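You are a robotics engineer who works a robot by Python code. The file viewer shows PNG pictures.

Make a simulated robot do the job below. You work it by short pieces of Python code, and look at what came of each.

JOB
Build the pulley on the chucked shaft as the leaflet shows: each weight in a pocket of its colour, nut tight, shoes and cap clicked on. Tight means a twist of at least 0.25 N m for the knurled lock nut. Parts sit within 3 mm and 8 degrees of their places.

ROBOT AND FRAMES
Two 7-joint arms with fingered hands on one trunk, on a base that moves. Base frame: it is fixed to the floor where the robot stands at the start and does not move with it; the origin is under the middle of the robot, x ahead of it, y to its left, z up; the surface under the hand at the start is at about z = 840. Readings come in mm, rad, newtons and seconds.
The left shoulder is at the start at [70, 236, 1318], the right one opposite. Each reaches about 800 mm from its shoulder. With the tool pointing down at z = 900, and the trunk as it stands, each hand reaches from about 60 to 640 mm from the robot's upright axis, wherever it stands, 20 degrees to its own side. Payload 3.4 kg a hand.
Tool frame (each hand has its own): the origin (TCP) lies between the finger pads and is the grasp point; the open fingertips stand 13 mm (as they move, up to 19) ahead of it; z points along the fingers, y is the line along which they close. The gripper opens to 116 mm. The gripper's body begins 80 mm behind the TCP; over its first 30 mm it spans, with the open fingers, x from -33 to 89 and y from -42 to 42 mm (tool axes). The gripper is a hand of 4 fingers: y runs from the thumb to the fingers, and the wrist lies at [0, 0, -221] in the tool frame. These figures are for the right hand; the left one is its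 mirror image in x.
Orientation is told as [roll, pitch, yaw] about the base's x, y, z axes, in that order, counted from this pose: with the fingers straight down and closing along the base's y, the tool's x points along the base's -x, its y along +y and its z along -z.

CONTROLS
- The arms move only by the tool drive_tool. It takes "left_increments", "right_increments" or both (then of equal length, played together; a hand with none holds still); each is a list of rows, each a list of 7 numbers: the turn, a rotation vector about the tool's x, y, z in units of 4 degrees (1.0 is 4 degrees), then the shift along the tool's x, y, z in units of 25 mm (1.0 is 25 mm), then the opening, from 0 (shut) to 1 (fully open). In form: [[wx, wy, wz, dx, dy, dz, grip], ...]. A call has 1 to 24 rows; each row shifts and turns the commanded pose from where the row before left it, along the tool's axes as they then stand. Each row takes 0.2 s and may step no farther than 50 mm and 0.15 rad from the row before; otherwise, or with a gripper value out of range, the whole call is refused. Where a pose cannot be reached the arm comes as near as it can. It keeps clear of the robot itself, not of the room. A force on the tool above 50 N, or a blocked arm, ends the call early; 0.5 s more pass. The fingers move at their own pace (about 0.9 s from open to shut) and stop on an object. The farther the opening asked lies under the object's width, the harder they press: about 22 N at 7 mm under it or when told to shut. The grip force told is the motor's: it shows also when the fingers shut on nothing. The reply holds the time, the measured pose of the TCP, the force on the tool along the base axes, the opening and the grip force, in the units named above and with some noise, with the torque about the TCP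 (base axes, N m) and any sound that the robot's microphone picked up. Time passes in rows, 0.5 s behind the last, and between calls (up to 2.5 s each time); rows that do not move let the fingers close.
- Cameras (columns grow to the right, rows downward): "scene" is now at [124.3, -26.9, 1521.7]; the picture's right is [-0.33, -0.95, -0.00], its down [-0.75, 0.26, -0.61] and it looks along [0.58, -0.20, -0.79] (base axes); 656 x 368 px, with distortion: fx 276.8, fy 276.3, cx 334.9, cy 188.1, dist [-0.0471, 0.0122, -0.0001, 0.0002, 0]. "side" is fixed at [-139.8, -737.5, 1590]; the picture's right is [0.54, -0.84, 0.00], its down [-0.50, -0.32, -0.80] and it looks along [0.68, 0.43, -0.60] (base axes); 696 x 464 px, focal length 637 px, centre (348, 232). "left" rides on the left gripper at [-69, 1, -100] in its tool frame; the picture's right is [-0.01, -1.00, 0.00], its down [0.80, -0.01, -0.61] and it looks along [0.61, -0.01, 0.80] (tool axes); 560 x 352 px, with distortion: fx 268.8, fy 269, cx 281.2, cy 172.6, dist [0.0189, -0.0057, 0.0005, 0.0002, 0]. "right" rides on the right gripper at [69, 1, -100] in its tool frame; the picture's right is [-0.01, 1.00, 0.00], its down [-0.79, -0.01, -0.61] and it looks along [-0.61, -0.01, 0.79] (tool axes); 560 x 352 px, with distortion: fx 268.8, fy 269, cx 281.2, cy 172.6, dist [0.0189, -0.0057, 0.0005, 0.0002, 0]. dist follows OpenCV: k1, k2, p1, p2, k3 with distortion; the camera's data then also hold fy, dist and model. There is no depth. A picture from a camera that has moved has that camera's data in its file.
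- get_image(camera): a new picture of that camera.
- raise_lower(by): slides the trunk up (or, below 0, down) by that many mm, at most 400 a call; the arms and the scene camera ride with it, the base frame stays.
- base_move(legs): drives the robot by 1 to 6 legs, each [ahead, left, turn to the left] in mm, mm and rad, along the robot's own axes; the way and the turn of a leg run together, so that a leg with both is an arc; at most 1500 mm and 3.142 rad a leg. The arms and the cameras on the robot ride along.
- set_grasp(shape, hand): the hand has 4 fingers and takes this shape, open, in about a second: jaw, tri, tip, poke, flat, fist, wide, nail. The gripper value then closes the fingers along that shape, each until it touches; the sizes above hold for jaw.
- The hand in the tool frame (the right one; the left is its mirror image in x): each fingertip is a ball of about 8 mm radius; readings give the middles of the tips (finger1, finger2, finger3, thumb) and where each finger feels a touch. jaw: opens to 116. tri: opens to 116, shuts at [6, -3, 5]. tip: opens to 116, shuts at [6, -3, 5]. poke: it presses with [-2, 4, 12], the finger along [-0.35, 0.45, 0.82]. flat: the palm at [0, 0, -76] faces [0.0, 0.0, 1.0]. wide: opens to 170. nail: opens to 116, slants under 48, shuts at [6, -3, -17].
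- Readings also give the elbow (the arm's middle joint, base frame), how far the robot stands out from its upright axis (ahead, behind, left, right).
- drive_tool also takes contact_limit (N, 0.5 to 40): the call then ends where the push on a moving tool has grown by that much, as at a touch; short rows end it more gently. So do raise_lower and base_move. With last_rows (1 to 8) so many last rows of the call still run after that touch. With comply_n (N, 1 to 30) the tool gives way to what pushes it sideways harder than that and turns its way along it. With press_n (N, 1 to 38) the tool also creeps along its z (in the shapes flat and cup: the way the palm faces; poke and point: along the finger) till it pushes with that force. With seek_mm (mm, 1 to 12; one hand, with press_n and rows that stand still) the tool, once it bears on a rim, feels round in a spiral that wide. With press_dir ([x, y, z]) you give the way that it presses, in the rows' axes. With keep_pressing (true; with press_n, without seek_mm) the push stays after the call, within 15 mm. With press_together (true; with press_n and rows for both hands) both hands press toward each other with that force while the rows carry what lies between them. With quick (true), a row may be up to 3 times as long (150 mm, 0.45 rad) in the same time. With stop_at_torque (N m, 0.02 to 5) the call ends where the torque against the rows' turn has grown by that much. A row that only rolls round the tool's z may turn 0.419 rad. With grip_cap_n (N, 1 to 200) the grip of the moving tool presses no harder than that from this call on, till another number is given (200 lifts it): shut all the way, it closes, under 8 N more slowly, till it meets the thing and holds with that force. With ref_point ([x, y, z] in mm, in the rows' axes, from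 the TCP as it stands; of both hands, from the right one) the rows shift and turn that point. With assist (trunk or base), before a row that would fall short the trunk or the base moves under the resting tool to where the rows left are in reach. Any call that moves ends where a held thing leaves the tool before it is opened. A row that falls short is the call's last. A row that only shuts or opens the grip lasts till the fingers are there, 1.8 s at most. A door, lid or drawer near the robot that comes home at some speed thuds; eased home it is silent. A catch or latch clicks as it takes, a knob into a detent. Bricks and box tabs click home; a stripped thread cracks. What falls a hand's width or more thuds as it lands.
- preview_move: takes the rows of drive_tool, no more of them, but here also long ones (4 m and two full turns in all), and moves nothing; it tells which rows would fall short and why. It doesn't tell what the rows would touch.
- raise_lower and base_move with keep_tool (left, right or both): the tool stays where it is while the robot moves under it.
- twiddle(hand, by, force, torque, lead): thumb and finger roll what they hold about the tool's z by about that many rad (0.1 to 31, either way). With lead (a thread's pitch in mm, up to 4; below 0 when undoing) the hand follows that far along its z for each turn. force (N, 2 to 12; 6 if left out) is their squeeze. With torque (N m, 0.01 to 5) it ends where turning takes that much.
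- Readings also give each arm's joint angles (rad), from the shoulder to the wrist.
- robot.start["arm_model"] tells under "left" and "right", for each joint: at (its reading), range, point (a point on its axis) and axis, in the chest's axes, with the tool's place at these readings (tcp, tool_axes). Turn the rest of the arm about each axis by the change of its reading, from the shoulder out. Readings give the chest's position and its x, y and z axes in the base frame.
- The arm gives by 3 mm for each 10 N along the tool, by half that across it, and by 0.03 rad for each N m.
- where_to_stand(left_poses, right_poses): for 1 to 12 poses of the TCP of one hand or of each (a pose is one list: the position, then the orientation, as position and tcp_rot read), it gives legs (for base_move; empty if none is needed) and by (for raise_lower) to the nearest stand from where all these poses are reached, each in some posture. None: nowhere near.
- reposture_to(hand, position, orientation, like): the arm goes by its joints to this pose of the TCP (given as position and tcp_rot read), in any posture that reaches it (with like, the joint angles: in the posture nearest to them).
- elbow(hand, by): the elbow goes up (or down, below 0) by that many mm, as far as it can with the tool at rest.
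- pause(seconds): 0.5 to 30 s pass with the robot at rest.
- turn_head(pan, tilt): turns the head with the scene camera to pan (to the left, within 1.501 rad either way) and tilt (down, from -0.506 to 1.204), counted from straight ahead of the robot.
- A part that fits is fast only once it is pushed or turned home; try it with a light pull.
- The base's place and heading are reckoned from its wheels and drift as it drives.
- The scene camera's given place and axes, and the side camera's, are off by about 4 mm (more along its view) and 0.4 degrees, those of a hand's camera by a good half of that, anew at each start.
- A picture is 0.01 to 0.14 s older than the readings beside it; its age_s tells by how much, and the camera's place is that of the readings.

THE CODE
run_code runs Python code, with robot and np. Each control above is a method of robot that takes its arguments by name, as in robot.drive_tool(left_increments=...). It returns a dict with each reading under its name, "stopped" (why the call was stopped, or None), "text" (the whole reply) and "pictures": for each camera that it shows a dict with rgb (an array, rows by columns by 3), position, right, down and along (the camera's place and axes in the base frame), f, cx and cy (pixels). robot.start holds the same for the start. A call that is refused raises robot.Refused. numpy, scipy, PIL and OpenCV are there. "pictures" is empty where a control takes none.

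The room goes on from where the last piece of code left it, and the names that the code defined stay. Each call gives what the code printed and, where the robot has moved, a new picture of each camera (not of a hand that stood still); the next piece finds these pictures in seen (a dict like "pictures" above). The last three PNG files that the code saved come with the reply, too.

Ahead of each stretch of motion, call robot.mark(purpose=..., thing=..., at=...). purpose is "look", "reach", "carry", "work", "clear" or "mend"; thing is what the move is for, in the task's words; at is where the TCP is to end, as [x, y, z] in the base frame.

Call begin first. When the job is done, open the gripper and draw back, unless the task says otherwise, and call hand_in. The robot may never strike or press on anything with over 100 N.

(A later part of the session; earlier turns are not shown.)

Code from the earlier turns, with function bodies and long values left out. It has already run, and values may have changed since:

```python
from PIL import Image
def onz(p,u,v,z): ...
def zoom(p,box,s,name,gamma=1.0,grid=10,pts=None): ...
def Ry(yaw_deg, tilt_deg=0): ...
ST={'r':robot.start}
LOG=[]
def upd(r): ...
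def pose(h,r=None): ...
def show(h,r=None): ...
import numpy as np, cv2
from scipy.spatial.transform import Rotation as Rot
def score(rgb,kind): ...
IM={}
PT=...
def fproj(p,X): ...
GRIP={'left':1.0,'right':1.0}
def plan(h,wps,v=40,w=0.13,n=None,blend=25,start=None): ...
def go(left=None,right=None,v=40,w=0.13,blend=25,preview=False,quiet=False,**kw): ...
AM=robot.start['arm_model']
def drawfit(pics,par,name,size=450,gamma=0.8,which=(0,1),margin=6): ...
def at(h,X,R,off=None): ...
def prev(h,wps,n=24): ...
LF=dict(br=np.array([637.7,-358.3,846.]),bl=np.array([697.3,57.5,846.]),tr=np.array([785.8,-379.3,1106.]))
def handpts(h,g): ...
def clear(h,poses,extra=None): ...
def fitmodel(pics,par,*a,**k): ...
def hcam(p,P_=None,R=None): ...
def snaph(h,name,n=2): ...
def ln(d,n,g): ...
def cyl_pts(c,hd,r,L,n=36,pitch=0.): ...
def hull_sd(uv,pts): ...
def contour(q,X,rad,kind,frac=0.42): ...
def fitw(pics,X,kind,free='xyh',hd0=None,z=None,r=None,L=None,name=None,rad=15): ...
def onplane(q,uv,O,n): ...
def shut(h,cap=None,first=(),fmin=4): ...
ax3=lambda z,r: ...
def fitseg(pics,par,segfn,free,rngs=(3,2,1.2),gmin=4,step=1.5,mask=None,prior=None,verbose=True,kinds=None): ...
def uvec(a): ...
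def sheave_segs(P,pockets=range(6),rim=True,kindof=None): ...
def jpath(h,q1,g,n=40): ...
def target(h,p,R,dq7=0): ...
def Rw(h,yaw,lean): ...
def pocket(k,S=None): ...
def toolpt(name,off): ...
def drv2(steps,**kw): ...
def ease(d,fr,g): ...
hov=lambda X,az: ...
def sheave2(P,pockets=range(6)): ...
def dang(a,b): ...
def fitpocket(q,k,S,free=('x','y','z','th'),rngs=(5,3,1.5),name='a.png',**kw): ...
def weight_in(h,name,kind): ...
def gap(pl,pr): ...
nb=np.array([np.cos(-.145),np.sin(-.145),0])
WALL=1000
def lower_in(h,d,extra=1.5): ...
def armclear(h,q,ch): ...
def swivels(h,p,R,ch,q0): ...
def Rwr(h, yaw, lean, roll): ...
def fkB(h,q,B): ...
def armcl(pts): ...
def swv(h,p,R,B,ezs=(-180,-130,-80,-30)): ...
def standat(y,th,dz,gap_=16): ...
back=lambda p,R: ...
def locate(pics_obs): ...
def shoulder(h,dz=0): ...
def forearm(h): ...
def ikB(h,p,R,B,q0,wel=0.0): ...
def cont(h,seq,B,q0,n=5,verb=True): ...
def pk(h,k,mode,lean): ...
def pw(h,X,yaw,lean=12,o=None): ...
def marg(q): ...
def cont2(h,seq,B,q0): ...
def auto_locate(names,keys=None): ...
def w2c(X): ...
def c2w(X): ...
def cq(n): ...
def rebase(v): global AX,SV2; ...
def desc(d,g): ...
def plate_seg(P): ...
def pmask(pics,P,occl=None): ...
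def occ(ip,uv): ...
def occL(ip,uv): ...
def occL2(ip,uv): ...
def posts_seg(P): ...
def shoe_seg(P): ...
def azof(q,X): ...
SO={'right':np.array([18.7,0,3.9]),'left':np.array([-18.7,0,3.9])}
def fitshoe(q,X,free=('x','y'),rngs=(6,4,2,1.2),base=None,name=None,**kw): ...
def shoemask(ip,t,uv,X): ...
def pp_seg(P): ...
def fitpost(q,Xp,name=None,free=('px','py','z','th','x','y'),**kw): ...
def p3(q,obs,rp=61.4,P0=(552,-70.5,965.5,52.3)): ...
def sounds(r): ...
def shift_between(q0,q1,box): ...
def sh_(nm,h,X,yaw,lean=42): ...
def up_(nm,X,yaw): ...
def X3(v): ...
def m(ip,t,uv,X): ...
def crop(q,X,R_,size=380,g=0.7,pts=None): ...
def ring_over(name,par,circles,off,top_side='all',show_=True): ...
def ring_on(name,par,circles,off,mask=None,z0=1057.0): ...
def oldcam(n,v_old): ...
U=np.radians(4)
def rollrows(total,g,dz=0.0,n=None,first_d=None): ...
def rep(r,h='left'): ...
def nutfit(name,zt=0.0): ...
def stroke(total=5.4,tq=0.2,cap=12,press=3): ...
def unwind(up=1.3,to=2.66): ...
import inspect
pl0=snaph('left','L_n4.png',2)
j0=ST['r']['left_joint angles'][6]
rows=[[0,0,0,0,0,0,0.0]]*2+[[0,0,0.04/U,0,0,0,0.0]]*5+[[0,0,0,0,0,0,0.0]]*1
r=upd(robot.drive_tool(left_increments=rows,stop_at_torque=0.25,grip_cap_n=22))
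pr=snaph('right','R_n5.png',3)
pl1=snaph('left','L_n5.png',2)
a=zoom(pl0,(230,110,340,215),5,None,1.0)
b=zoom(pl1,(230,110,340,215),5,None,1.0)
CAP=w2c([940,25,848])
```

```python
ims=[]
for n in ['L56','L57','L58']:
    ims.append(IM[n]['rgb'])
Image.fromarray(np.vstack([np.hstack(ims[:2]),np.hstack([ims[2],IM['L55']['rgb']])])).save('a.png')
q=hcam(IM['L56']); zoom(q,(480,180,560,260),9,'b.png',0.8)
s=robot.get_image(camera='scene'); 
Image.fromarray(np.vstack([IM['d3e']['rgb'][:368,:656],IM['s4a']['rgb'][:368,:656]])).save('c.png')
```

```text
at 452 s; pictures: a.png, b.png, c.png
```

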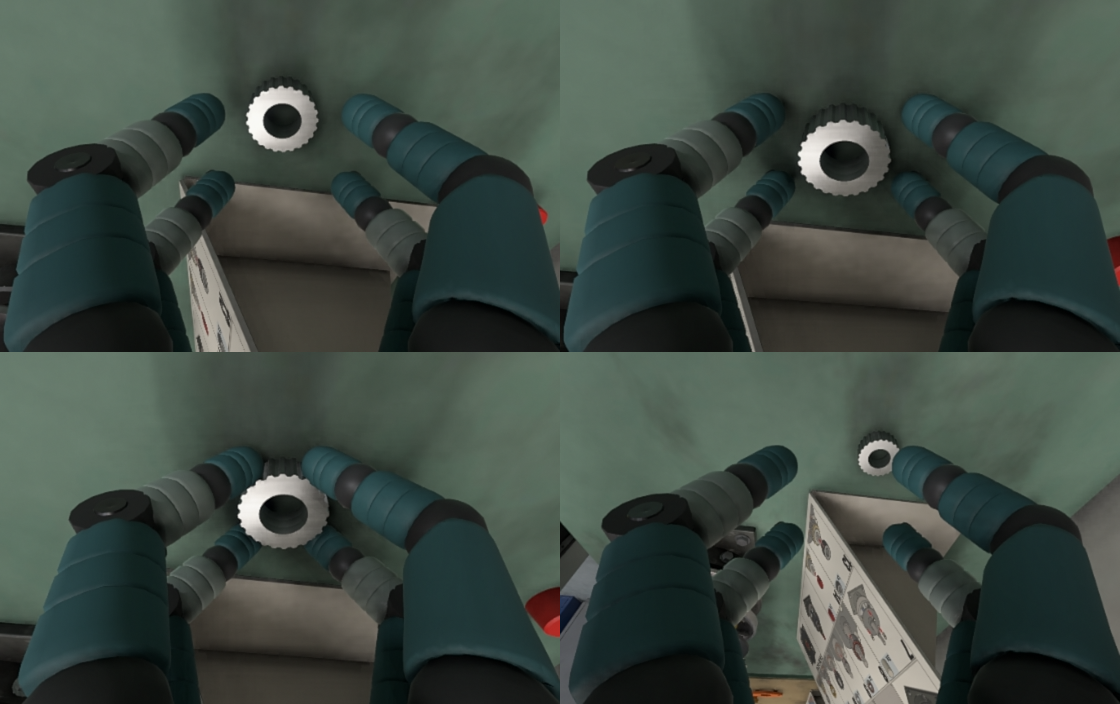

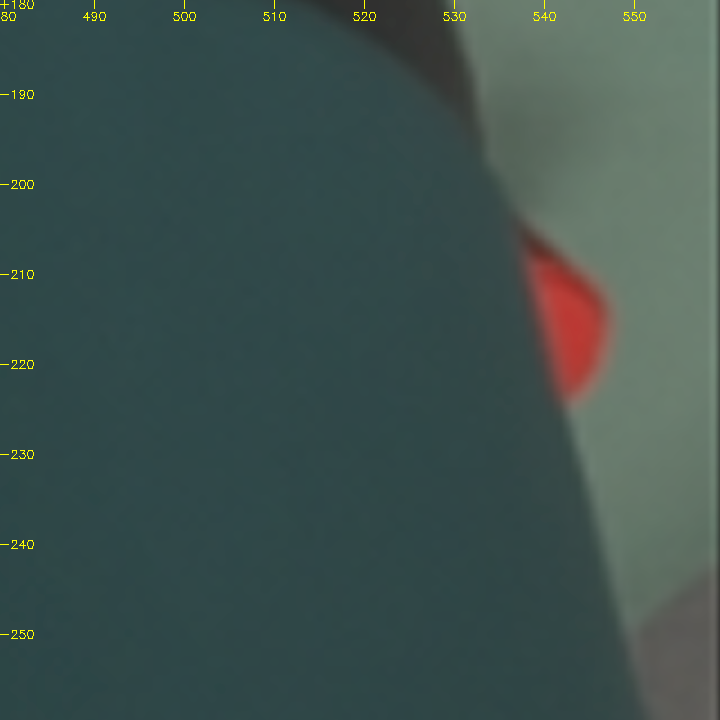

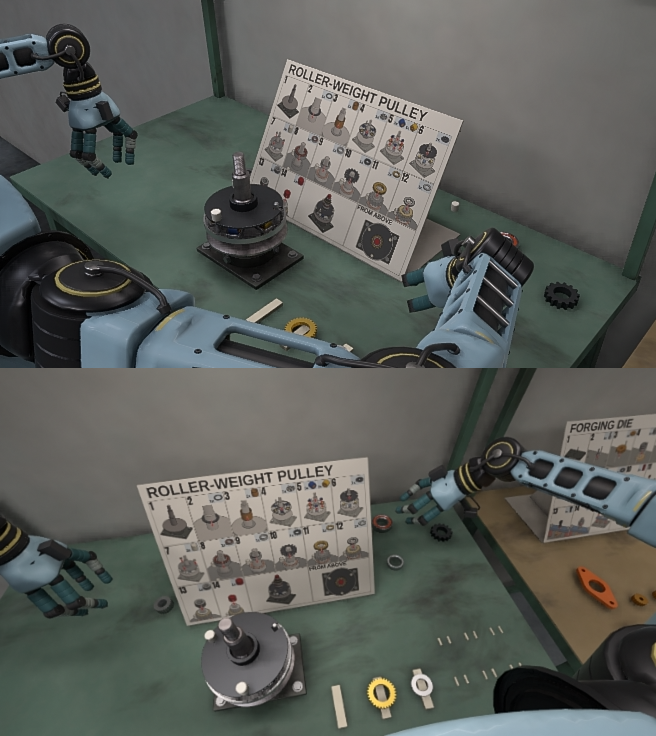

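```python
tiles=[];names=[]
for n in IM:
    if n.endswith('.png'): continue
    try: q=cq(n)
    except Exception as e: continue
    X=CAP; Xc=(X-q['position'])@np.array([q['right'],q['down'],q['along']]).T
    if Xc[2]<50 or np.hypot(Xc[0],Xc[1])/Xc[2]>1.4: continue
    uv=fproj(q,X)[0]; H,W=q['rgb'].shape[:2]
    if not(0<uv[0]<W+10 and 0<uv[1]<H+10): continue
    hw=int(max(14,32*q['f']/Xc[2])); x0,y0=int(uv[0]-hw),int(uv[1]-hw)
    sub=q['rgb'][max(y0,0):y0+2*hw,max(x0,0):x0+2*hw].astype(float)
    if sub.size==0: continue
    red=((sub[...,0]>1.7*sub[...,1])&(sub[...,0]>70)&(sub[...,2]>0.7*sub[...,1])).sum()
    if red<12: continue
    o=cv2.resize(zoom(q,(x0,y0,x0+2*hw,y0+2*hw),200/(2*hw),None,0.8,grid=0,pts=[uv[None]]),(200,200))
    cv2.putText(o,'%s %d'%(n,np.linalg.norm(Xc)),(3,15),0,0.5,(255,255,0),1); tiles.append(o); names.append(n)
print(names)
while len(tiles)%6: tiles.append(np.zeros((200,200,3),np.uint8))
Image.fromarray(np.vstack([np.hstack(tiles[i:i+6]) for i in range(0,len(tiles),6)])).save('a.png')
```

```text
['L2', 'L4', 'L5', 'L7', 'L12', 'L14', 'L19', 'R23', 'R24', 'R25', 'R26', 'R27', 'r_far', 'R55', 'L56', 'L57', 'L58']
at 452 s; pictures: a.png
```

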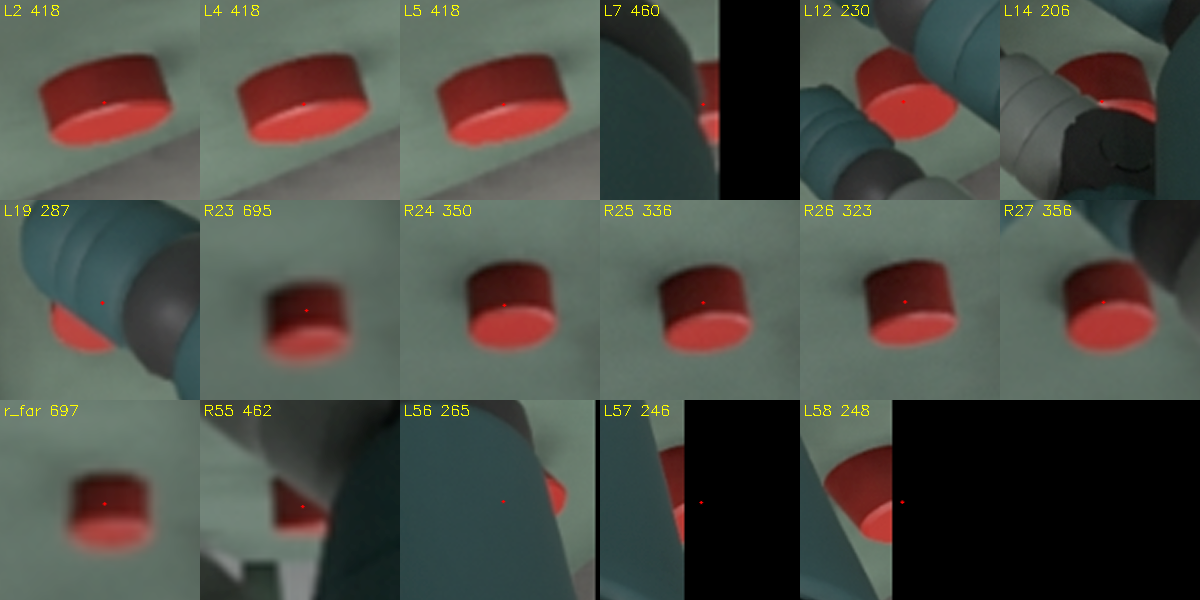

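```python
for n in ['R24','R25','R26','R27','L12','L2']:
    q=cq(n)
    P=fitshoe(q,np.array([938,35,840.]),free=('x','y','r','h'),rngs=(3,2,1.2),base=dict(r=13.7,h=17.5,c=0.5),name='f_%s.png'%n)
Image.fromarray(np.hstack([np.array(Image.open('f_%s.png'%n))[::1] for n in ['R24','R26','L12']])).save('a.png')
print(AM['left']['range'])
```

```text
{'r': 13.5, 'h': 16.6, 'c': 0.5, 'x': 936.13, 'y': 34.73, 'z': 840.0, 'az': -97.35} n 50 mad 0.05
{'r': 13.74, 'h': 16.78, 'c': 0.5, 'x': 938.63, 'y': 38.67, 'z': 840.0, 'az': -98.25} n 50 mad 0.07
{'r': 13.5, 'h': 16.63, 'c': 0.5, 'x': 936.84, 'y': 35.59, 'z': 840.0, 'az': -98.01} n 50 mad 0.07
{'r': 13.58, 'h': 16.41, 'c': 0.5, 'x': 937.13, 'y': 36.95, 'z': 840.0, 'az': -98.33} n 50 mad 0.08
{'r': 12.86, 'h': 17.74, 'c': 0.5, 'x': 934.27, 'y': 38.37, 'z': 840.0, 'az': 136.86} n 48 mad 0.27
{'r': 13.85, 'h': 16.72, 'c': 0.5, 'x': 936.39, 'y': 35.92, 'z': 840.0, 'az': 136.85} n 50 mad 0.05
[[-1.15192, 2.96706], [-0.40143, 2.56563], [-2.56563, 2.56563], [0.03491, 2.51327], [-2.86234, 2.86234], [-2.00713, 2.00713], [-3.00197, 3.00197]]
at 452 s; pictures: f_L12.png, f_L2.png, a.png
```

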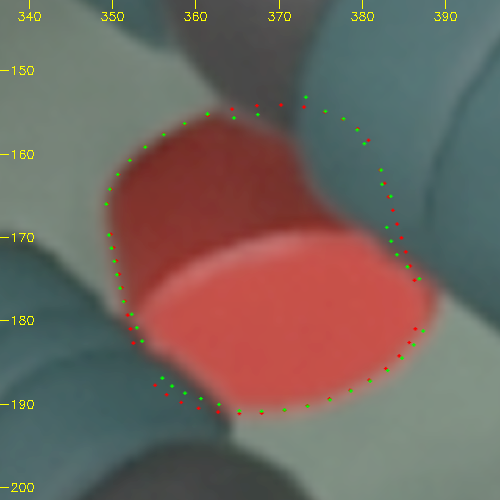

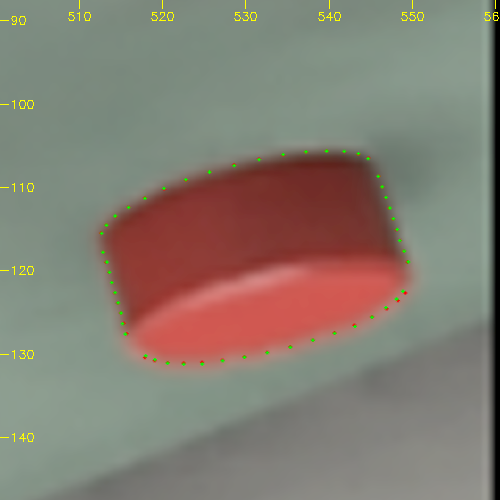

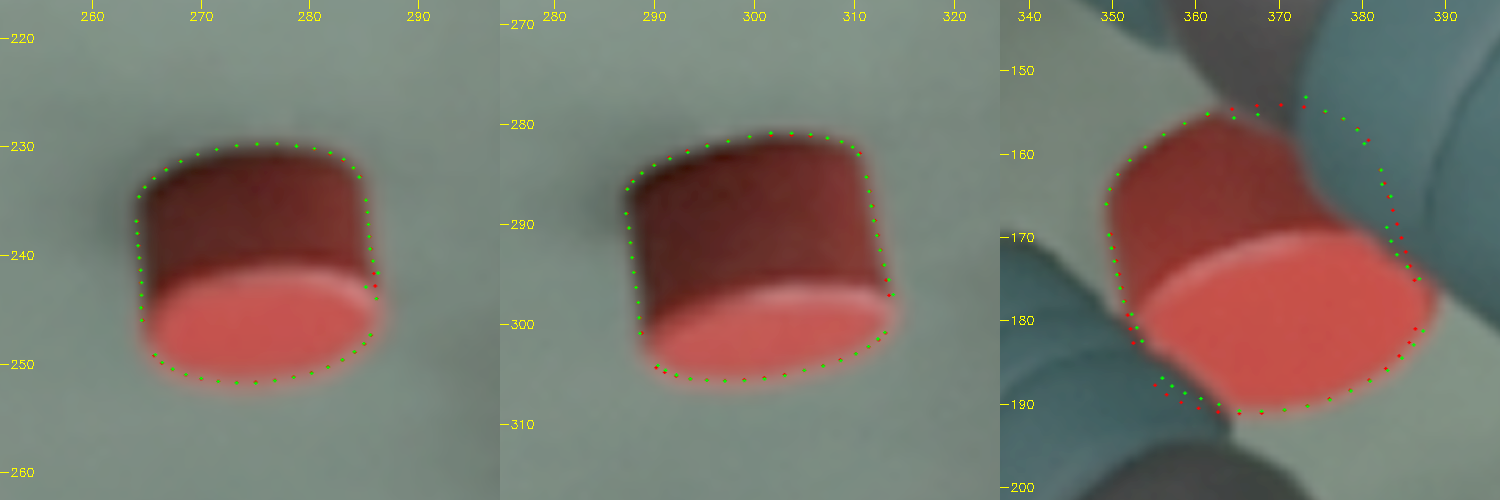

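```python
r=ST['r']; q0=np.array(r['left_joint angles']); ch=np.array(r['chest position'])
CAP=np.array([937,36,840.])
Lw=lambda y,l:Rw('left',y,l)
def pin(X,y,l=42): 
    R=Lw(y,l); return at('left',X,R,SO['left']),R
B0=[ch[0],ch[1],ch[2],0.004]
p0,R0=pose('left')
for dz in (-120,-150):
  for yw in (130,):
    print('dz',dz,'yaw',yw)
    hov=pin(CAP+[0,0,45],yw); pre=(hov[0]+uvec(yw)*40+[0,0,-dz+10],hov[1])
    seq=[('up',p0+[0,0,45],Lw(-142,0)),('a',[570,0,1110],Lw(-70,0)),('b',[640,120,1110],Lw(0,0)),('c',[760,150,1080],Lw(70,15)),('pre',*pre)]
    q,e=cont('left',seq,B0,q0)
    B1=[ch[0],ch[1],ch[2]+dz,0.004]
    seq=[('hov',*hov),('grip',*pin(CAP+[0,0,12],yw)),('lift',*pin(CAP+[0,0,50],yw)),('back',*pin([880,130,930],yw)),('mid',*pin([700,130,1040],100)),('over',*pin([552,-70,1085],65)),('on',*pin([552,-70,1056],65))]
    q,e=cont('left',seq,B1,q)
```

```text
dz -120 yaw 130
   left up e 0.00/0.00 q [1.74, 0.58, -1.78, 2.25, -1.53, 1.39, -2.41] marg 0.26 j4 wd 302 elb [549, 229, 1358] wr [556, -71, 1305]
   left a e 0.00/0.00 q [1.84, 0.88, -1.8, 2.33, -1.46, 1.44, -1.37] marg 0.18 j4 wd 281 elb [498, 294, 1367] wr [570, 0, 1331]
   left b e 0.00/0.00 q [1.78, 1.19, -1.77, 2.12, -1.51, 1.53, -0.65] marg 0.39 j4 wd 332 elb [434, 344, 1343] wr [640, 120, 1331]
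   left c e 0.00/0.00 q [1.61, 0.93, -1.71, 1.37, -1.27, 1.45, 0.05] marg 0.56 j6 wd 483 elb [493, 304, 1324] wr [780, 204, 1294]
   left pre e 0.00/0.00 q [1.25, 0.65, -1.41, 0.99, -1.28, 0.81, 0.8] marg 0.96 j4 wd 535 elb [533, 244, 1251] wr [823, 172, 1195]
   left hov e 0.00/0.00 q [1.22, 0.44, -1.31, 0.74, -1.33, 0.85, 0.73] marg 0.70 j4 wd 559 elb [554, 194, 1121] wr [849, 141, 1065]
   left grip e 0.00/0.00 q [1.17, 0.37, -1.25, 0.6, -1.33, 0.83, 0.62] marg 0.57 j4 wd 568 elb [555, 175, 1106] wr [849, 141, 1032]
   left lift e 0.00/0.00 q [1.21, 0.45, -1.27, 0.75, -1.38, 0.87, 0.75] marg 0.72 j4 wd 558 elb [553, 195, 1120] wr [849, 141, 1070]
   left back e 0.00/0.00 q [1.17, 0.87, -1.22, 1.19, -1.34, 0.93, 0.81] marg 1.07 j6 wd 510 elb [494, 292, 1134] wr [792, 235, 1110]
   left mid e 0.00/0.00 q [1.24, 1.36, -1.15, 1.8, -1.0, 1.28, 0.54] marg 0.71 j4 wd 403 elb [390, 363, 1186] wr [676, 265, 1220]
   left over e 0.00/0.00 q [1.53, 1.02, -1.3, 2.21, -0.92, 1.26, 0.73] marg 0.30 j4 wd 312 elb [475, 320, 1202] wr [610, 54, 1265]
   left on e 0.00/0.00 q [1.53, 1.04, -1.4, 2.23, -0.96, 1.2, 0.68] marg 0.28 j4 wd 307 elb [471, 323, 1199] wr [610, 54, 1236]
dz -150 yaw 130
   left up e 0.00/0.00 q [1.74, 0.58, -1.78, 2.25, -1.53, 1.39, -2.41] marg 0.26 j4 wd 302 elb [549, 229, 1358] wr [556, -71, 1305]
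   left a e 0.00/0.00 q [1.84, 0.88, -1.8, 2.33, -1.46, 1.44, -1.37] marg 0.18 j4 wd 281 elb [498, 294, 1367] wr [570, 0, 1331]
   left b e 0.00/0.00 q [1.78, 1.19, -1.77, 2.12, -1.51, 1.53, -0.65] marg 0.39 j4 wd 332 elb [434, 344, 1343] wr [640, 120, 1331]
   left c e 0.00/0.00 q [1.61, 0.93, -1.71, 1.37, -1.27, 1.45, 0.05] marg 0.56 j6 wd 483 elb [493, 304, 1324] wr [780, 204, 1294]
   left pre e 0.00/0.00 q [1.3, 0.68, -1.42, 1.05, -1.29, 0.84, 0.86] marg 1.01 j4 wd 529 elb [532, 251, 1265] wr [823, 172, 1225]
   left hov e 0.00/0.00 q [1.27, 0.49, -1.32, 0.82, -1.35, 0.88, 0.8] marg 0.78 j4 wd 553 elb [554, 205, 1103] wr [849, 141, 1065]
   left grip e 0.00/0.00 q [1.21, 0.44, -1.27, 0.73, -1.36, 0.86, 0.72] marg 0.69 j4 wd 560 elb [554, 192, 1087] wr [849, 141, 1032]
   left lift e 0.00/0.00 q [1.26, 0.49, -1.27, 0.83, -1.4, 0.9, 0.82] marg 0.79 j4 wd 552 elb [553, 206, 1102] wr [849, 141, 1070]
   left back e 0.00/0.00 q [1.23, 0.89, -1.22, 1.22, -1.34, 0.98, 0.85] marg 1.03 j6 wd 506 elb [494, 296, 1116] wr [792, 235, 1110]
   left mid e 0.00/0.00 q [1.36, 1.35, -1.18, 1.79, -0.97, 1.33, 0.59] marg 0.67 j6 wd 406 elb [393, 362, 1164] wr [676, 265, 1220]
   left over e 0.00/0.00 q [1.66, 1.01, -1.34, 2.18, -0.83, 1.28, 0.74] marg 0.33 j4 wd 319 elb [476, 318, 1192] wr [610, 54, 1265]
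   left on e 0.00/0.00 q [1.64, 1.03, -1.43, 2.21, -0.87, 1.22, 0.69] marg 0.30 j4 wd 312 elb [472, 321, 1188] wr [610, 54, 1236]
at 452 s; pictures: none, as the robot has not moved
```

```python
last=None
for e in LOG:
    if 'left_grasp_force' in e and e['left_grasp_force']>3:
        k=(e.get('left_shape'),round(e['left_width']/4),round(np.degrees(e['left_tcp_rot'][1])/15))
        if k!=last: print(e['clock'],e.get('left_shape'),'w',e['left_width'],'g',e['left_grasp_force'],'pitch',round(np.degrees(e['left_tcp_rot'][1])),e['left_fingertips'])
        last=k
last=None
for e in LOG:
    if 'right_grasp_force' in e and e['right_grasp_force']>3:
        k=(e.get('right_shape'),round(e['right_width']/6),round(np.degrees(e['right_tcp_rot'][1])/15))
        if k!=last: print(' R',e['clock'],e.get('right_shape'),'w',e['right_width'],'g',e['right_grasp_force'],'pitch',round(np.degrees(e['right_tcp_rot'][1])),e['right_fingertips'])
        last=k
```

```text
49.0 tip w 13.3 g 20.0 pitch 25 [[-18.9, 4.8, 3.0], [18.8, 27.3, 4.6], [18.8, -27.8, 5.2], [-19.5, -5.0, 2.6]]
123.0 tip w 10.6 g 11.3 pitch 15 [[-18.7, 14.1, 4.6], [19.0, 7.5, 3.4], [19.4, -7.3, 3.4], [-19.2, -15.6, 3.7]]
127.9 tip w 11.1 g 12.1 pitch 45 [[-18.8, 13.1, 3.4], [19.6, 5.0, 3.4], [19.4, -5.4, 3.2], [-18.7, -15.6, 3.9]]
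158.6 tip w 9.8 g 11.8 pitch 12 [[-18.4, 14.5, 3.8], [18.6, 5.7, 3.6], [19.5, -4.8, 4.0], [-19.1, -13.5, 3.6]]
184.3 tip w 9.5 g 12.1 pitch 45 [[-18.4, 14.5, 3.8], [18.6, 5.7, 3.6], [19.5, -4.8, 4.0], [-18.9, -14.6, 3.5]]
199.9 tip w 10.3 g 12.1 pitch 15 [[-19.5, 12.9, 4.0], [19.0, 5.2, 3.9], [18.7, -6.1, 3.7], [-17.3, -15.6, 4.0]]
202.6 tip w 10.1 g 11.8 pitch 45 [[-19.5, 12.9, 4.0], [19.0, 5.2, 3.9], [18.7, -6.1, 3.7], [-17.3, -15.6, 4.0]]
219.5 tip w 33.6 g 22.0 pitch 0 [[-19.0, 22.9, 4.1], [18.6, 20.7, 3.8], [19.1, -21.0, 4.4], [-18.9, -22.7, 3.3]]
237.4 tip w 15.5 g 3.3 pitch 42 [[-18.5, 13.2, 2.2], [18.6, 10.7, 2.7], [19.0, -10.6, 3.2], [-17.6, -15.7, 4.5]]
239.0 tip w 11.7 g 7.3 pitch 42 [[-19.1, 11.0, 3.6], [18.8, 7.1, 2.3], [19.3, -6.3, 2.4], [-19.0, -13.5, 4.9]]
365.8 tip w 17.2 g 4.3 pitch 0 [[-19.3, 16.4, 4.0], [19.3, 18.3, 4.0], [19.4, -16.5, 3.3], [-18.8, -14.1, 4.3]]
415.4 tip w 20.3 g 8.1 pitch 0 [[-19.6, 15.6, 2.9], [18.3, 16.3, 4.1], [19.2, -16.6, 3.7], [-18.3, -16.7, 3.7]]
425.4 tip w 17.0 g 8.6 pitch 0 [[-18.3, 15.1, 4.4], [18.6, 16.1, 4.8], [19.1, -17.6, 4.1], [-19.8, -14.1, 3.6]]
435.9 tip w 19.0 g 14.6 pitch 0 [[-18.5, 14.1, 4.0], [19.1, 14.3, 4.1], [19.3, -16.9, 4.1], [-18.7, -15.5, 3.1]]
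444.2 tip w 17.3 g 14.8 pitch 0 [[-18.5, 14.1, 4.0], [19.1, 14.3, 4.1], [19.0, -16.4, 3.4], [-19.2, -13.7, 3.2]]
 R 15.5 jaw w 40.5 g 12.0 pitch 0 [[19.1, 27.7, 3.8], [-19.8, 26.7, 3.7], [-18.8, -27.0, 3.7], [18.7, -27.5, 3.5]]
 R 27.0 jaw w 12.5 g 3.7 pitch 0 [[18.8, 12.9, 4.2], [-19.3, 7.1, 2.7], [-18.7, -7.7, 1.3], [18.6, -13.8, 2.6]]
 R 87.8 jaw w 34.2 g 22.4 pitch -43 [[18.9, 32.1, 5.6], [-19.0, 1.0, 1.0], [-19.2, -10.3, 2.1], [18.9, -30.8, 3.6]]
 R 94.4 jaw w 32.1 g 15.3 pitch -43 [[18.6, 34.7, 4.0], [-18.6, 6.4, 6.2], [-19.2, -8.0, 5.9], [19.5, -32.6, 5.3]]
 R 123.6 jaw w 8.2 g 12.4 pitch -15 [[19.3, 13.0, 4.0], [-19.0, 5.2, 3.8], [-18.9, -6.6, 3.6], [19.3, -14.4, 4.0]]
 R 127.9 jaw w 8.2 g 11.6 pitch -35 [[19.3, 13.0, 4.0], [-19.0, 5.2, 3.8], [-18.9, -6.6, 3.6], [19.3, -14.4, 4.0]]
 R 137.1 jaw w 8.3 g 12.0 pitch -45 [[19.3, 13.0, 4.0], [-19.0, 5.2, 3.8], [-18.9, -6.6, 3.6], [19.3, -14.4, 4.0]]
 R 169.9 jaw w 9.7 g 5.0 pitch -11 [[19.3, 17.4, 3.8], [-19.3, 6.4, 5.5], [-19.3, -8.4, 4.4], [18.7, -15.7, 5.2]]
 R 170.7 jaw w 8.9 g 11.4 pitch -11 [[18.6, 14.9, 4.3], [-18.7, 4.5, 5.2], [-19.5, -6.7, 3.8], [18.7, -13.1, 3.8]]
 R 175.3 jaw w 9.1 g 12.0 pitch -14 [[19.0, 14.3, 3.0], [-18.7, 4.5, 5.2], [-19.5, -6.7, 3.8], [18.7, -13.1, 3.8]]
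 R 184.3 jaw w 9.1 g 12.1 pitch -45 [[19.0, 14.3, 3.0], [-18.7, 4.5, 5.2], [-19.5, -6.7, 3.8], [18.7, -13.1, 3.8]]
 R 189.8 jaw w 8.4 g 12.2 pitch -45 [[19.0, 14.3, 3.0], [-18.7, 4.5, 5.2], [-19.5, -6.7, 3.8], [19.1, -13.3, 4.0]]
 R 199.9 jaw w 11.9 g 11.9 pitch -14 [[19.0, 12.9, 2.6], [-18.9, 6.2, 4.3], [-18.8, -5.2, 3.5], [18.7, -15.2, 3.1]]
 R 202.6 jaw w 11.1 g 11.7 pitch -34 [[19.0, 12.9, 2.6], [-18.9, 6.2, 4.3], [-18.8, -5.2, 3.5], [18.7, -15.2, 3.1]]
 R 210.5 jaw w 11.1 g 12.2 pitch -45 [[19.0, 12.9, 2.6], [-18.9, 6.2, 4.3], [-18.8, -5.2, 3.5], [18.7, -15.2, 3.1]]
 R 239.0 jaw w 6.6 g 15.6 pitch -42 [[19.6, 12.9, 5.1], [-19.2, 4.8, 3.5], [-18.8, -4.6, 3.3], [18.9, -12.8, 4.2]]
 R 290.7 jaw w 40.2 g 22.6 pitch 0 [[19.1, 27.6, 4.3], [-18.6, 26.3, 4.1], [-18.6, -26.4, 4.4], [19.0, -25.4, 4.9]]
 R 311.0 jaw w 19.2 g 12.8 pitch 0 [[19.0, 12.4, 3.3], [-18.8, 17.0, 4.9], [-18.7, -13.2, 2.9], [19.6, -14.7, 4.0]]
 R 329.8 jaw w 41.3 g 20.3 pitch 0 [[18.8, 28.7, 3.7], [-18.8, 28.3, 4.6], [-20.1, -28.3, 3.5], [17.9, -27.0, 3.7]]
 R 350.2 jaw w 36.1 g 10.5 pitch 0 [[19.2, 24.7, 4.9], [-19.1, 23.5, 4.4], [-19.1, -25.0, 3.2], [19.3, -24.5, 4.2]]
 R 365.8 jaw w 22.9 g 7.1 pitch 0 [[19.3, 17.0, 2.4], [-19.0, 15.0, 4.3], [-18.7, -17.7, 4.3], [19.3, -17.7, 4.6]]
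at 452 s; pictures: none, as the robot has not moved
```

```python
yw=130; G=0.42; DZ=-140
hov=pin(CAP+[0,0,42],yw)
pre=(hov[0]+uvec(yw)*35+[0,15,-DZ+8],hov[1])
p0,R0=pose('left'); print(p0,pre[0])
up=np.array([552.3,-70.4,p0[2]+44])
wps=[(up,Lw(-125,0),0.36,16),(np.array([572,0,1105.]),Lw(-62,0),G),(np.array([650,125,1105.]),Lw(5,2),G),(np.array([780,155,1075.]),Lw(75,20),G),(pre[0],pre[1],G)]
GRIP['left']=0.36
PLN=plan('left',wps,v=40,w=0.145); print(len(PLN))
GRIP['left']=0.0
clear('left',PLN[3:])
clear('left',[(pre[0]+[0,0,t],pre[1],G) for t in np.linspace(0,DZ,8)])
clear('left',[(hov[0]+(pre[0]+[0,0,DZ]-hov[0])*t+[0,0,-30*(t==0)],pre[1],G) for t in np.linspace(0,1,8)])
prr=pose('right'); print(gap(PLN,[(prr[0],prr[1],0.5)]*len(PLN)))
for i,(p,R,g) in enumerate(PLN[:8]): print(i,np.round(p,1),np.round(np.degrees(Rot.from_matrix(R@R0.T).as_rotvec()),1),round(g,2))
r=prev('left',wps)
```

```text
[ 556.1  -71.2 1038.8] [ 921.8   69.2 1045.4]
36
left clear {'leaf': 13, 'shaft': 19, 'table': 181, 'disc': 95, 'wall': 57} wrist dist 284 536
left clear {'leaf': 26, 'shaft': 310, 'table': 41, 'disc': 252, 'wall': 57} wrist dist 536 582
left clear {'leaf': 46, 'shaft': 298, 'table': 3, 'disc': 243, 'wall': 28} wrist dist 582 615
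66.05593478642606
0 [ 555.4  -71.1 1046.7] [-0.  0.  3.] 0.36
1 [ 554.1  -70.8 1062.4] [-0.   0.1  9.1] 0.36
2 [ 553.7  -69.1 1072.3] [-0.   0.1 15.1] 0.37
3 [ 554.4  -64.3 1080.2] [-0.1  0.1 22.7] 0.37
4 [ 556.3  -56.3 1086.3] [-0.1  0.1 30.9] 0.38
5 [ 559.2  -45.7 1090.6] [-0.1  0.1 39. ] 0.39
6 [ 561.8  -36.5 1093.5] [-0.1  0.1 47.2] 0.4
7 [ 564.3  -27.4 1096.4] [-0.1  0.1 55.4] 0.4
every row is in reach
at 452 s; pictures: scene, side
```

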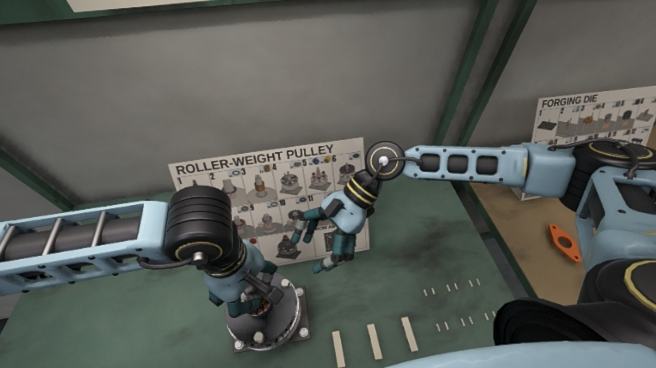

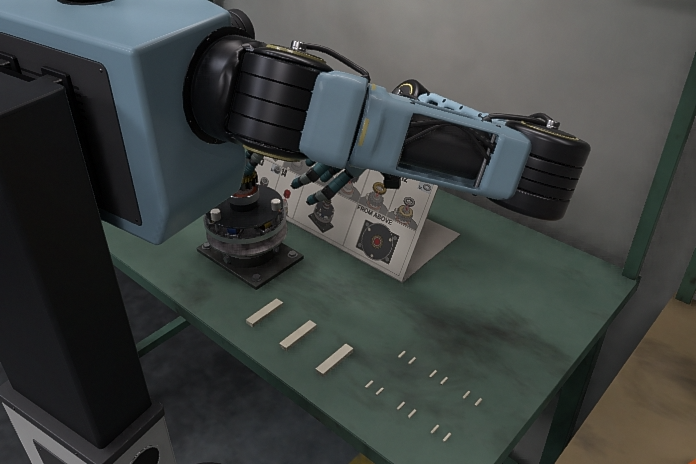

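```python
pre=(hov[0]+uvec(yw)*30+[0,35,-DZ+8],hov[1])
def mk():
    p0,R0=pose('left')
    up=np.array([p0[0],p0[1],p0[2]+44])
    return [(up,Lw(-127,0),G,16),(np.array([572,0,1105.]),Lw(-62,0),G),(np.array([650,130,1105.]),Lw(5,2),G),(np.array([780,178,1078.]),Lw(72,18),G),(np.array([880,140,1055.]),Lw(112,36),G),(pre[0],pre[1],G)]
GRIP['left']=G
PLN=plan('left',mk(),v=42,w=0.14); print(len(PLN))
clear('left',PLN[3:])
clear('left',[(pre[0]+[0,0,t],pre[1],G) for t in np.linspace(0,DZ,8)])
robot.mark(purpose='clear',thing='knurled lock nut',at=[553,-70,1083])
r=upd(robot.drive_tool(left_increments=[[0,0,0,0,0,0,G]])); rep(r); print(r['left_fingertips'],r.get('left_touch'))
if r['left_width']>40:
    robot.mark(purpose='reach',thing='red cap',at=[float(x) for x in pre[0]])
    r=go(left=mk(),v=42,w=0.14)
    forearm('left')
```

```text
37
left clear {'leaf': 33, 'shaft': 21, 'table': 181, 'disc': 95, 'wall': 56} wrist dist 284 553
left clear {'leaf': 33, 'shaft': 320, 'table': 41, 'disc': 262, 'wall': 56} wrist dist 542 587
t 454.2 p [555.8, -71.2, 1039.1] yaw -141 j7 -2.398 F [0.2, -0.4, 0.1] M [0.01, 0.01, 0.03] w 50.2 g 0.0 None ["left joints allow a turn about the tool's z of: [0.524, -5.585]"]
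[[-19.1, 33.5, 5.3], [18.6, 33.4, 3.9], [18.1, -33.1, 5.1], [-17.8, -32.8, 5.2]] None
left t 463.0 p [926.6, 78.6, 1047.6] rpy [-0.34, 42.11, 128.23] F [0.7, -0.3, 0.5] M [-0.02, 0.03, 0.0] w 49.6 g 0.1 stop None
   err [ 1.6 -6.7  2.2] [0.07, -0.27, -1.54] tips [[-19.1, 33.5, 5.3], [18.6, 33.4, 3.9], [18.1, -33.1, 5.1], [-17.8, -32.8, 5.2]] q [1.281, 0.646, -1.374, 0.918, -1.227, 0.89, 0.703]
["left joints allow a turn about the tool's z of: [3.665, -2.443]"]
left wrist [ 833.7  194.4 1211.8] n 797 elbow [ 533.4  244.8 1257.8] clear 135
at 463 s; pictures: scene, left, side
```

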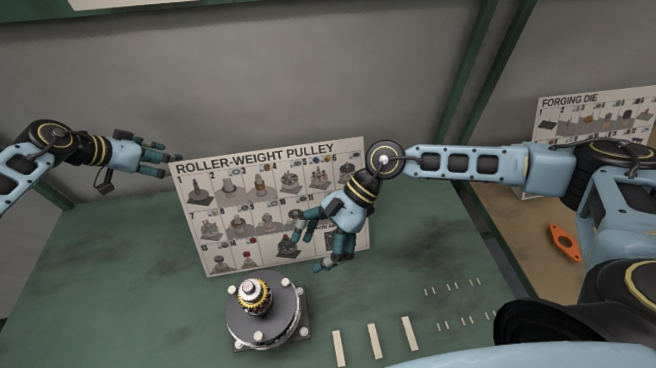

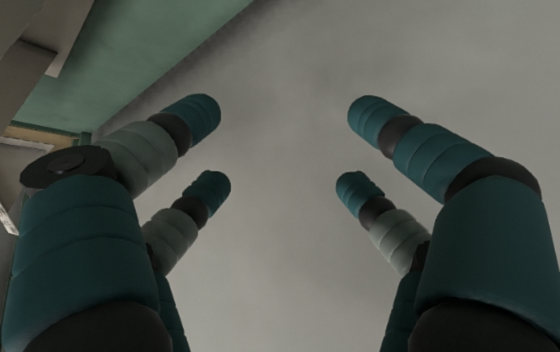

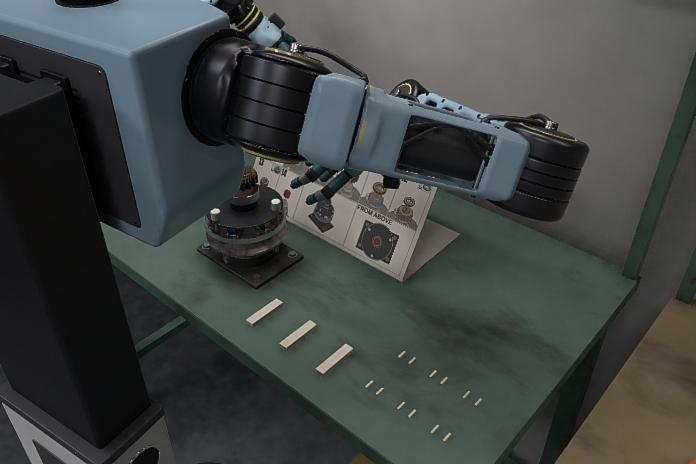

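```python
q=snaph('left','L62',2); pr=snaph('right','R104',3)
zoom(q,(0,0,280,240),4,'b.png',0.7,grid=20)
zoom(pr,(225,125,335,225),9,'a.png',0.7)
for uv in [(57,77),(92,2),(245,3),(95,135)]: print(uv,onz(q,*uv,842))
print(fproj(q,LF['bl']+LF['tr']-LF['br']),fproj(q,LF['tr']),fproj(q,CAP))
```

```text
(57, 77) [ 829.4 -374.7  842. ]
(92, 2) [ 858.8 -158.7  842. ]
(245, 3) [985.3 -56.9 842. ]
(95, 135) [ 905.6 -683.4  842. ]
[[-31.  345.8]] [[-16.  249.4]] [[ 255.5 -119.6]]
at 463 s; pictures: b.png, a.png
```

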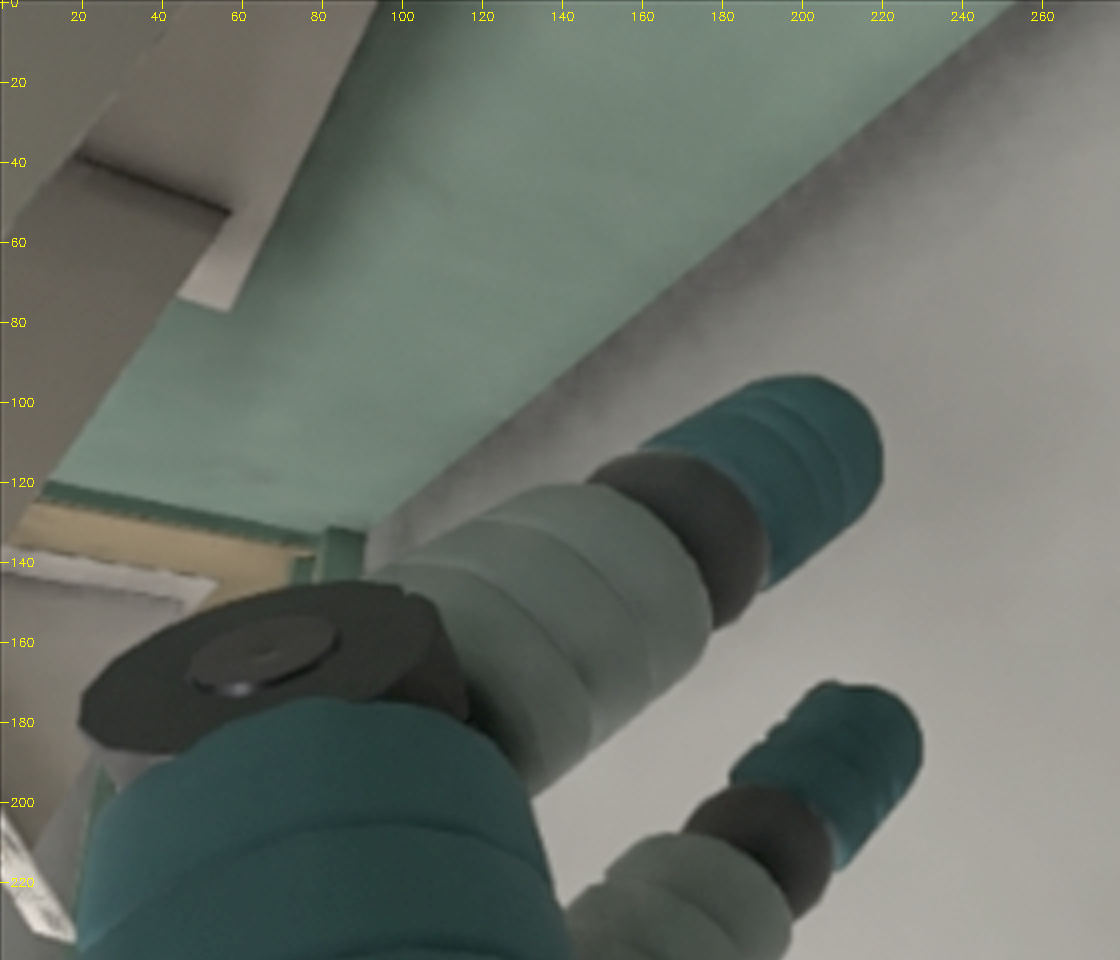

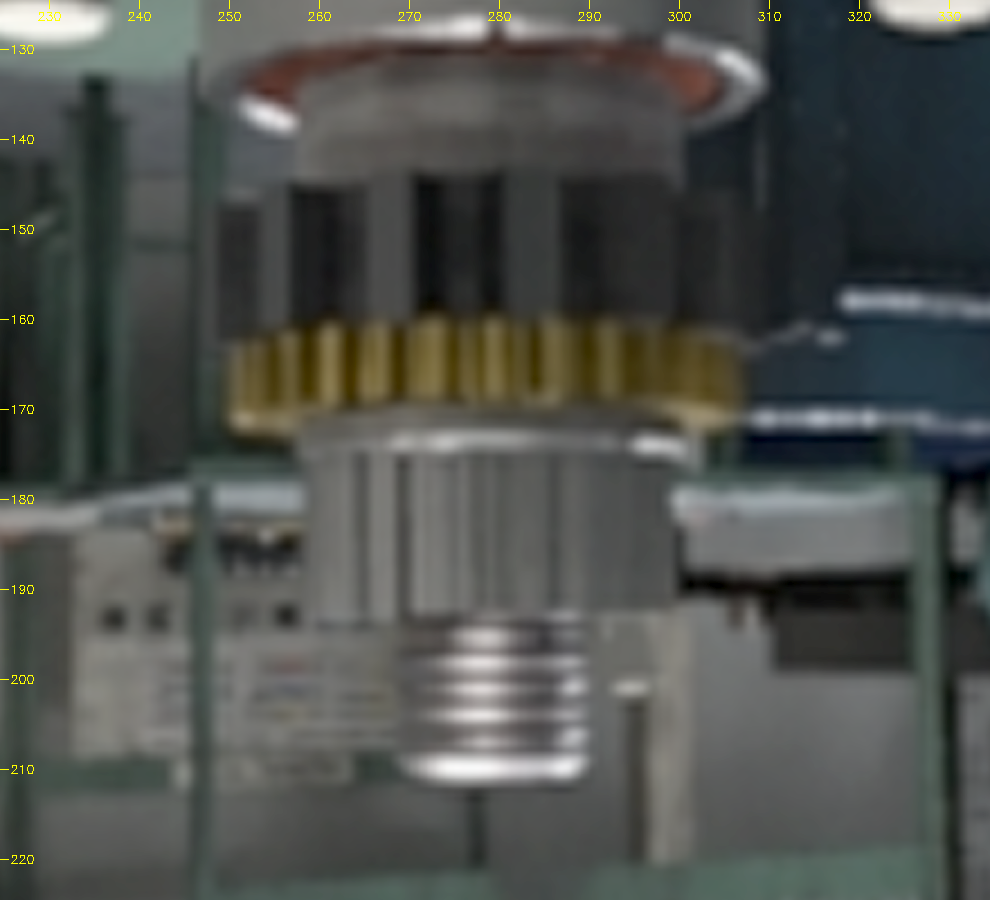

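```python
p,R=pose('left')
clear('left',[(p+[0,0,t],R,G) for t in np.linspace(0,DZ,8)])
robot.mark(purpose='reach',thing='red cap',at=[float(p[0]),float(p[1]),float(p[2]+DZ)])
r=upd(robot.raise_lower(by=DZ,keep_tool='right')); show('left'); show('right'); print(r['chest position'],r['stopped']); forearm('left')
q=snaph('left','L63',2)
print(fproj(q,CAP+[0,0,8]))
```

```text
left clear {'leaf': 31, 'shaft': 319, 'table': 43, 'disc': 261, 'wall': 53} wrist dist 546 590
left t 465.9 p [927.0, 77.4, 909.3] rpy [-0.4, 42.4, 128.17] F [1.1, 0.1, -0.3] M [0.02, -0.01, -0.01] w 49.6 g 0.0 stop None
right t 465.9 p [592.7, -193.4, 1029.7] rpy [0.17, -48.01, 107.77] F [-0.2, -0.6, -0.4] M [-0.04, 0.0, -0.01] w 56.1 g 0.1 stop None
[239.4, -136.6, 1182.6] None
left wrist [ 833.5  193.8 1072.8] n 797 elbow [ 532.6  242.7 1118.8] clear 98
[[252.7  75.1]]
at 466 s; pictures: scene, left, side
```

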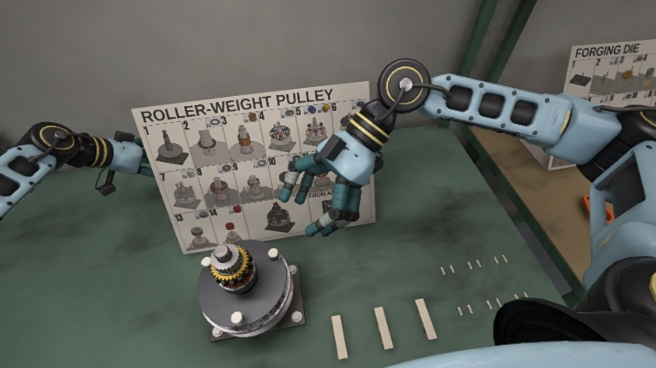

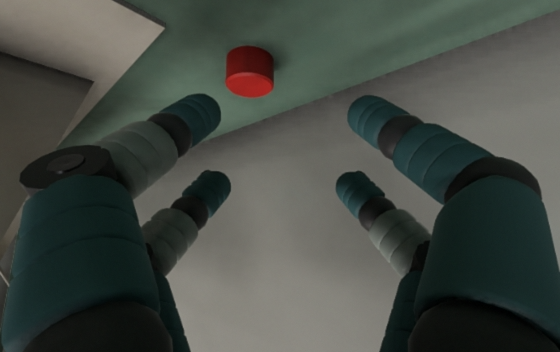

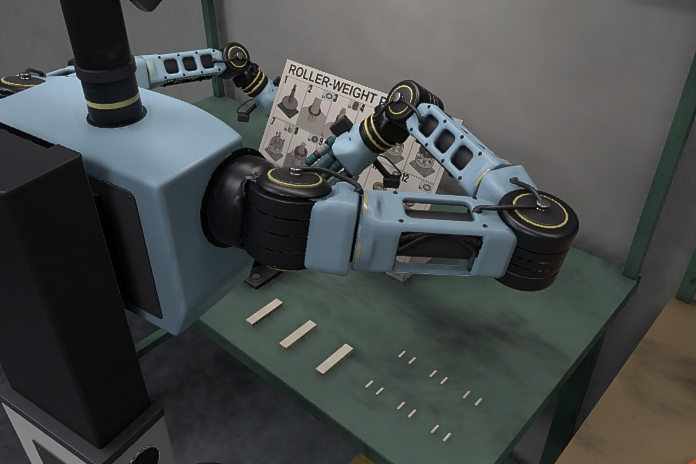

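```python
q=hcam(IM['L63'])
P1=fitshoe(q,CAP,free=('x','y','r','h'),rngs=(6,4,2,1.2),base=dict(r=13.8,h=16.7,c=0.5),name='a.png')
P2=fitshoe(q,np.array([P1['x'],P1['y'],840]),free=('x','y','z','h'),rngs=(3,2,1.2),base=dict(r=14,h=16.7,c=0.5))
P3=fitshoe(q,np.array([P1['x'],P1['y'],840]),free=('x','y','z','h'),rngs=(3,2,1.2),base=dict(r=13.5,h=16.7,c=0.5))
for uv in [(220,136),(330,94),(450,49),(555,11)]:
    X=onz(q,*uv,840); print(uv,X,X@nb)
print(onz(q,165,27,844))
```

```text
{'r': 13.86, 'h': 16.38, 'c': 0.5, 'x': 934.33, 'y': 36.81, 'z': 840.0, 'az': 122.38} n 50 mad 0.08
{'r': 14.0, 'h': 16.54, 'c': 0.5, 'x': 935.11, 'y': 35.56, 'z': 839.05, 'az': 121.66} n 50 mad 0.08
{'r': 13.5, 'h': 15.97, 'c': 0.5, 'x': 932.34, 'y': 40.05, 'z': 842.45, 'az': 121.66} n 50 mad 0.08
(220, 136) [ 984.7 -104.5  840. ] 989.4165910882709
(330, 94) [1003.9   38.4  840. ] 987.8050029269299
(450, 49) [1015.3  114.9  840. ] 988.0661640079004
(555, 11) [1022.4  155.1  840. ] 989.2860867964094
[885.8  39.6 844. ]
at 466 s; pictures: a.png
```

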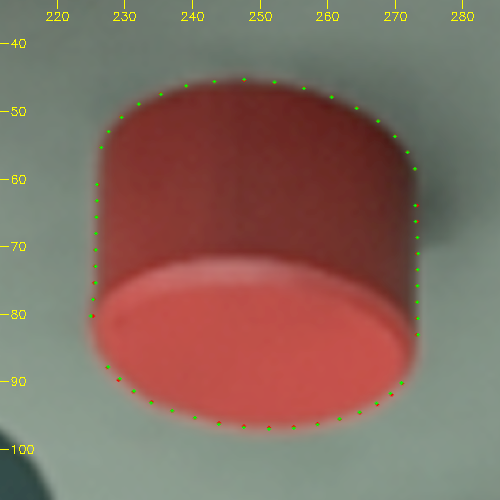

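```python
CAP=np.array([934.6,36.4,840.]); yw=128
hov=pin(CAP+[0,0,29],yw)
robot.mark(purpose='reach',thing='red cap',at=[float(x) for x in pin(CAP+[0,0,12],yw)[0]])
r=go(left=[(hov[0],hov[1],0.40)],v=16)
forearm('left')
q=snaph('left','L64',2)
P1=fitshoe(q,CAP,free=('x','y','z','h'),rngs=(6,4,2,1.2),base=dict(r=13.9,h=16.5,c=0.5),name='a.png')
P2=fitshoe(q,CAP,free=('x','y','r','h'),rngs=(6,4,2,1.2),base=dict(r=13.9,h=16.5,c=0.5))
print('pinch pt',toolpt('L64',SO['left']))
```

```text
left t 467.4 p [940.7, 28.4, 883.7] rpy [0.17, 41.77, 128.4] F [-0.9, 0.5, 0.1] M [0.01, -0.02, -0.01] w 46.1 g 0.1 stop None
   err [-0.8  0.9 -0.7] [0.1, 0.24, 0.29] tips [[-18.9, 31.7, 4.7], [19.4, 31.9, 4.4], [18.5, -30.9, 4.6], [-18.3, -30.7, 4.6]] q [1.265, 0.464, -1.401, 0.747, -1.223, 0.843, 0.684]
["left joints allow a turn about the tool's z of: [3.665, -2.443]"]
left wrist [ 849.6  144.4 1048.8] n 820 elbow [ 550.6  200.  1110.8] clear 54
{'r': 13.9, 'h': 16.36, 'c': 0.5, 'x': 934.12, 'y': 37.08, 'z': 839.51, 'az': 129.17} n 50 mad 0.08
{'r': 13.8, 'h': 16.25, 'c': 0.5, 'x': 933.69, 'y': 37.6, 'z': 840.0, 'az': 129.17} n 50 mad 0.08
pinch pt [933.9  37.8 868.5]
at 467 s; pictures: scene, left, side, a.png
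```

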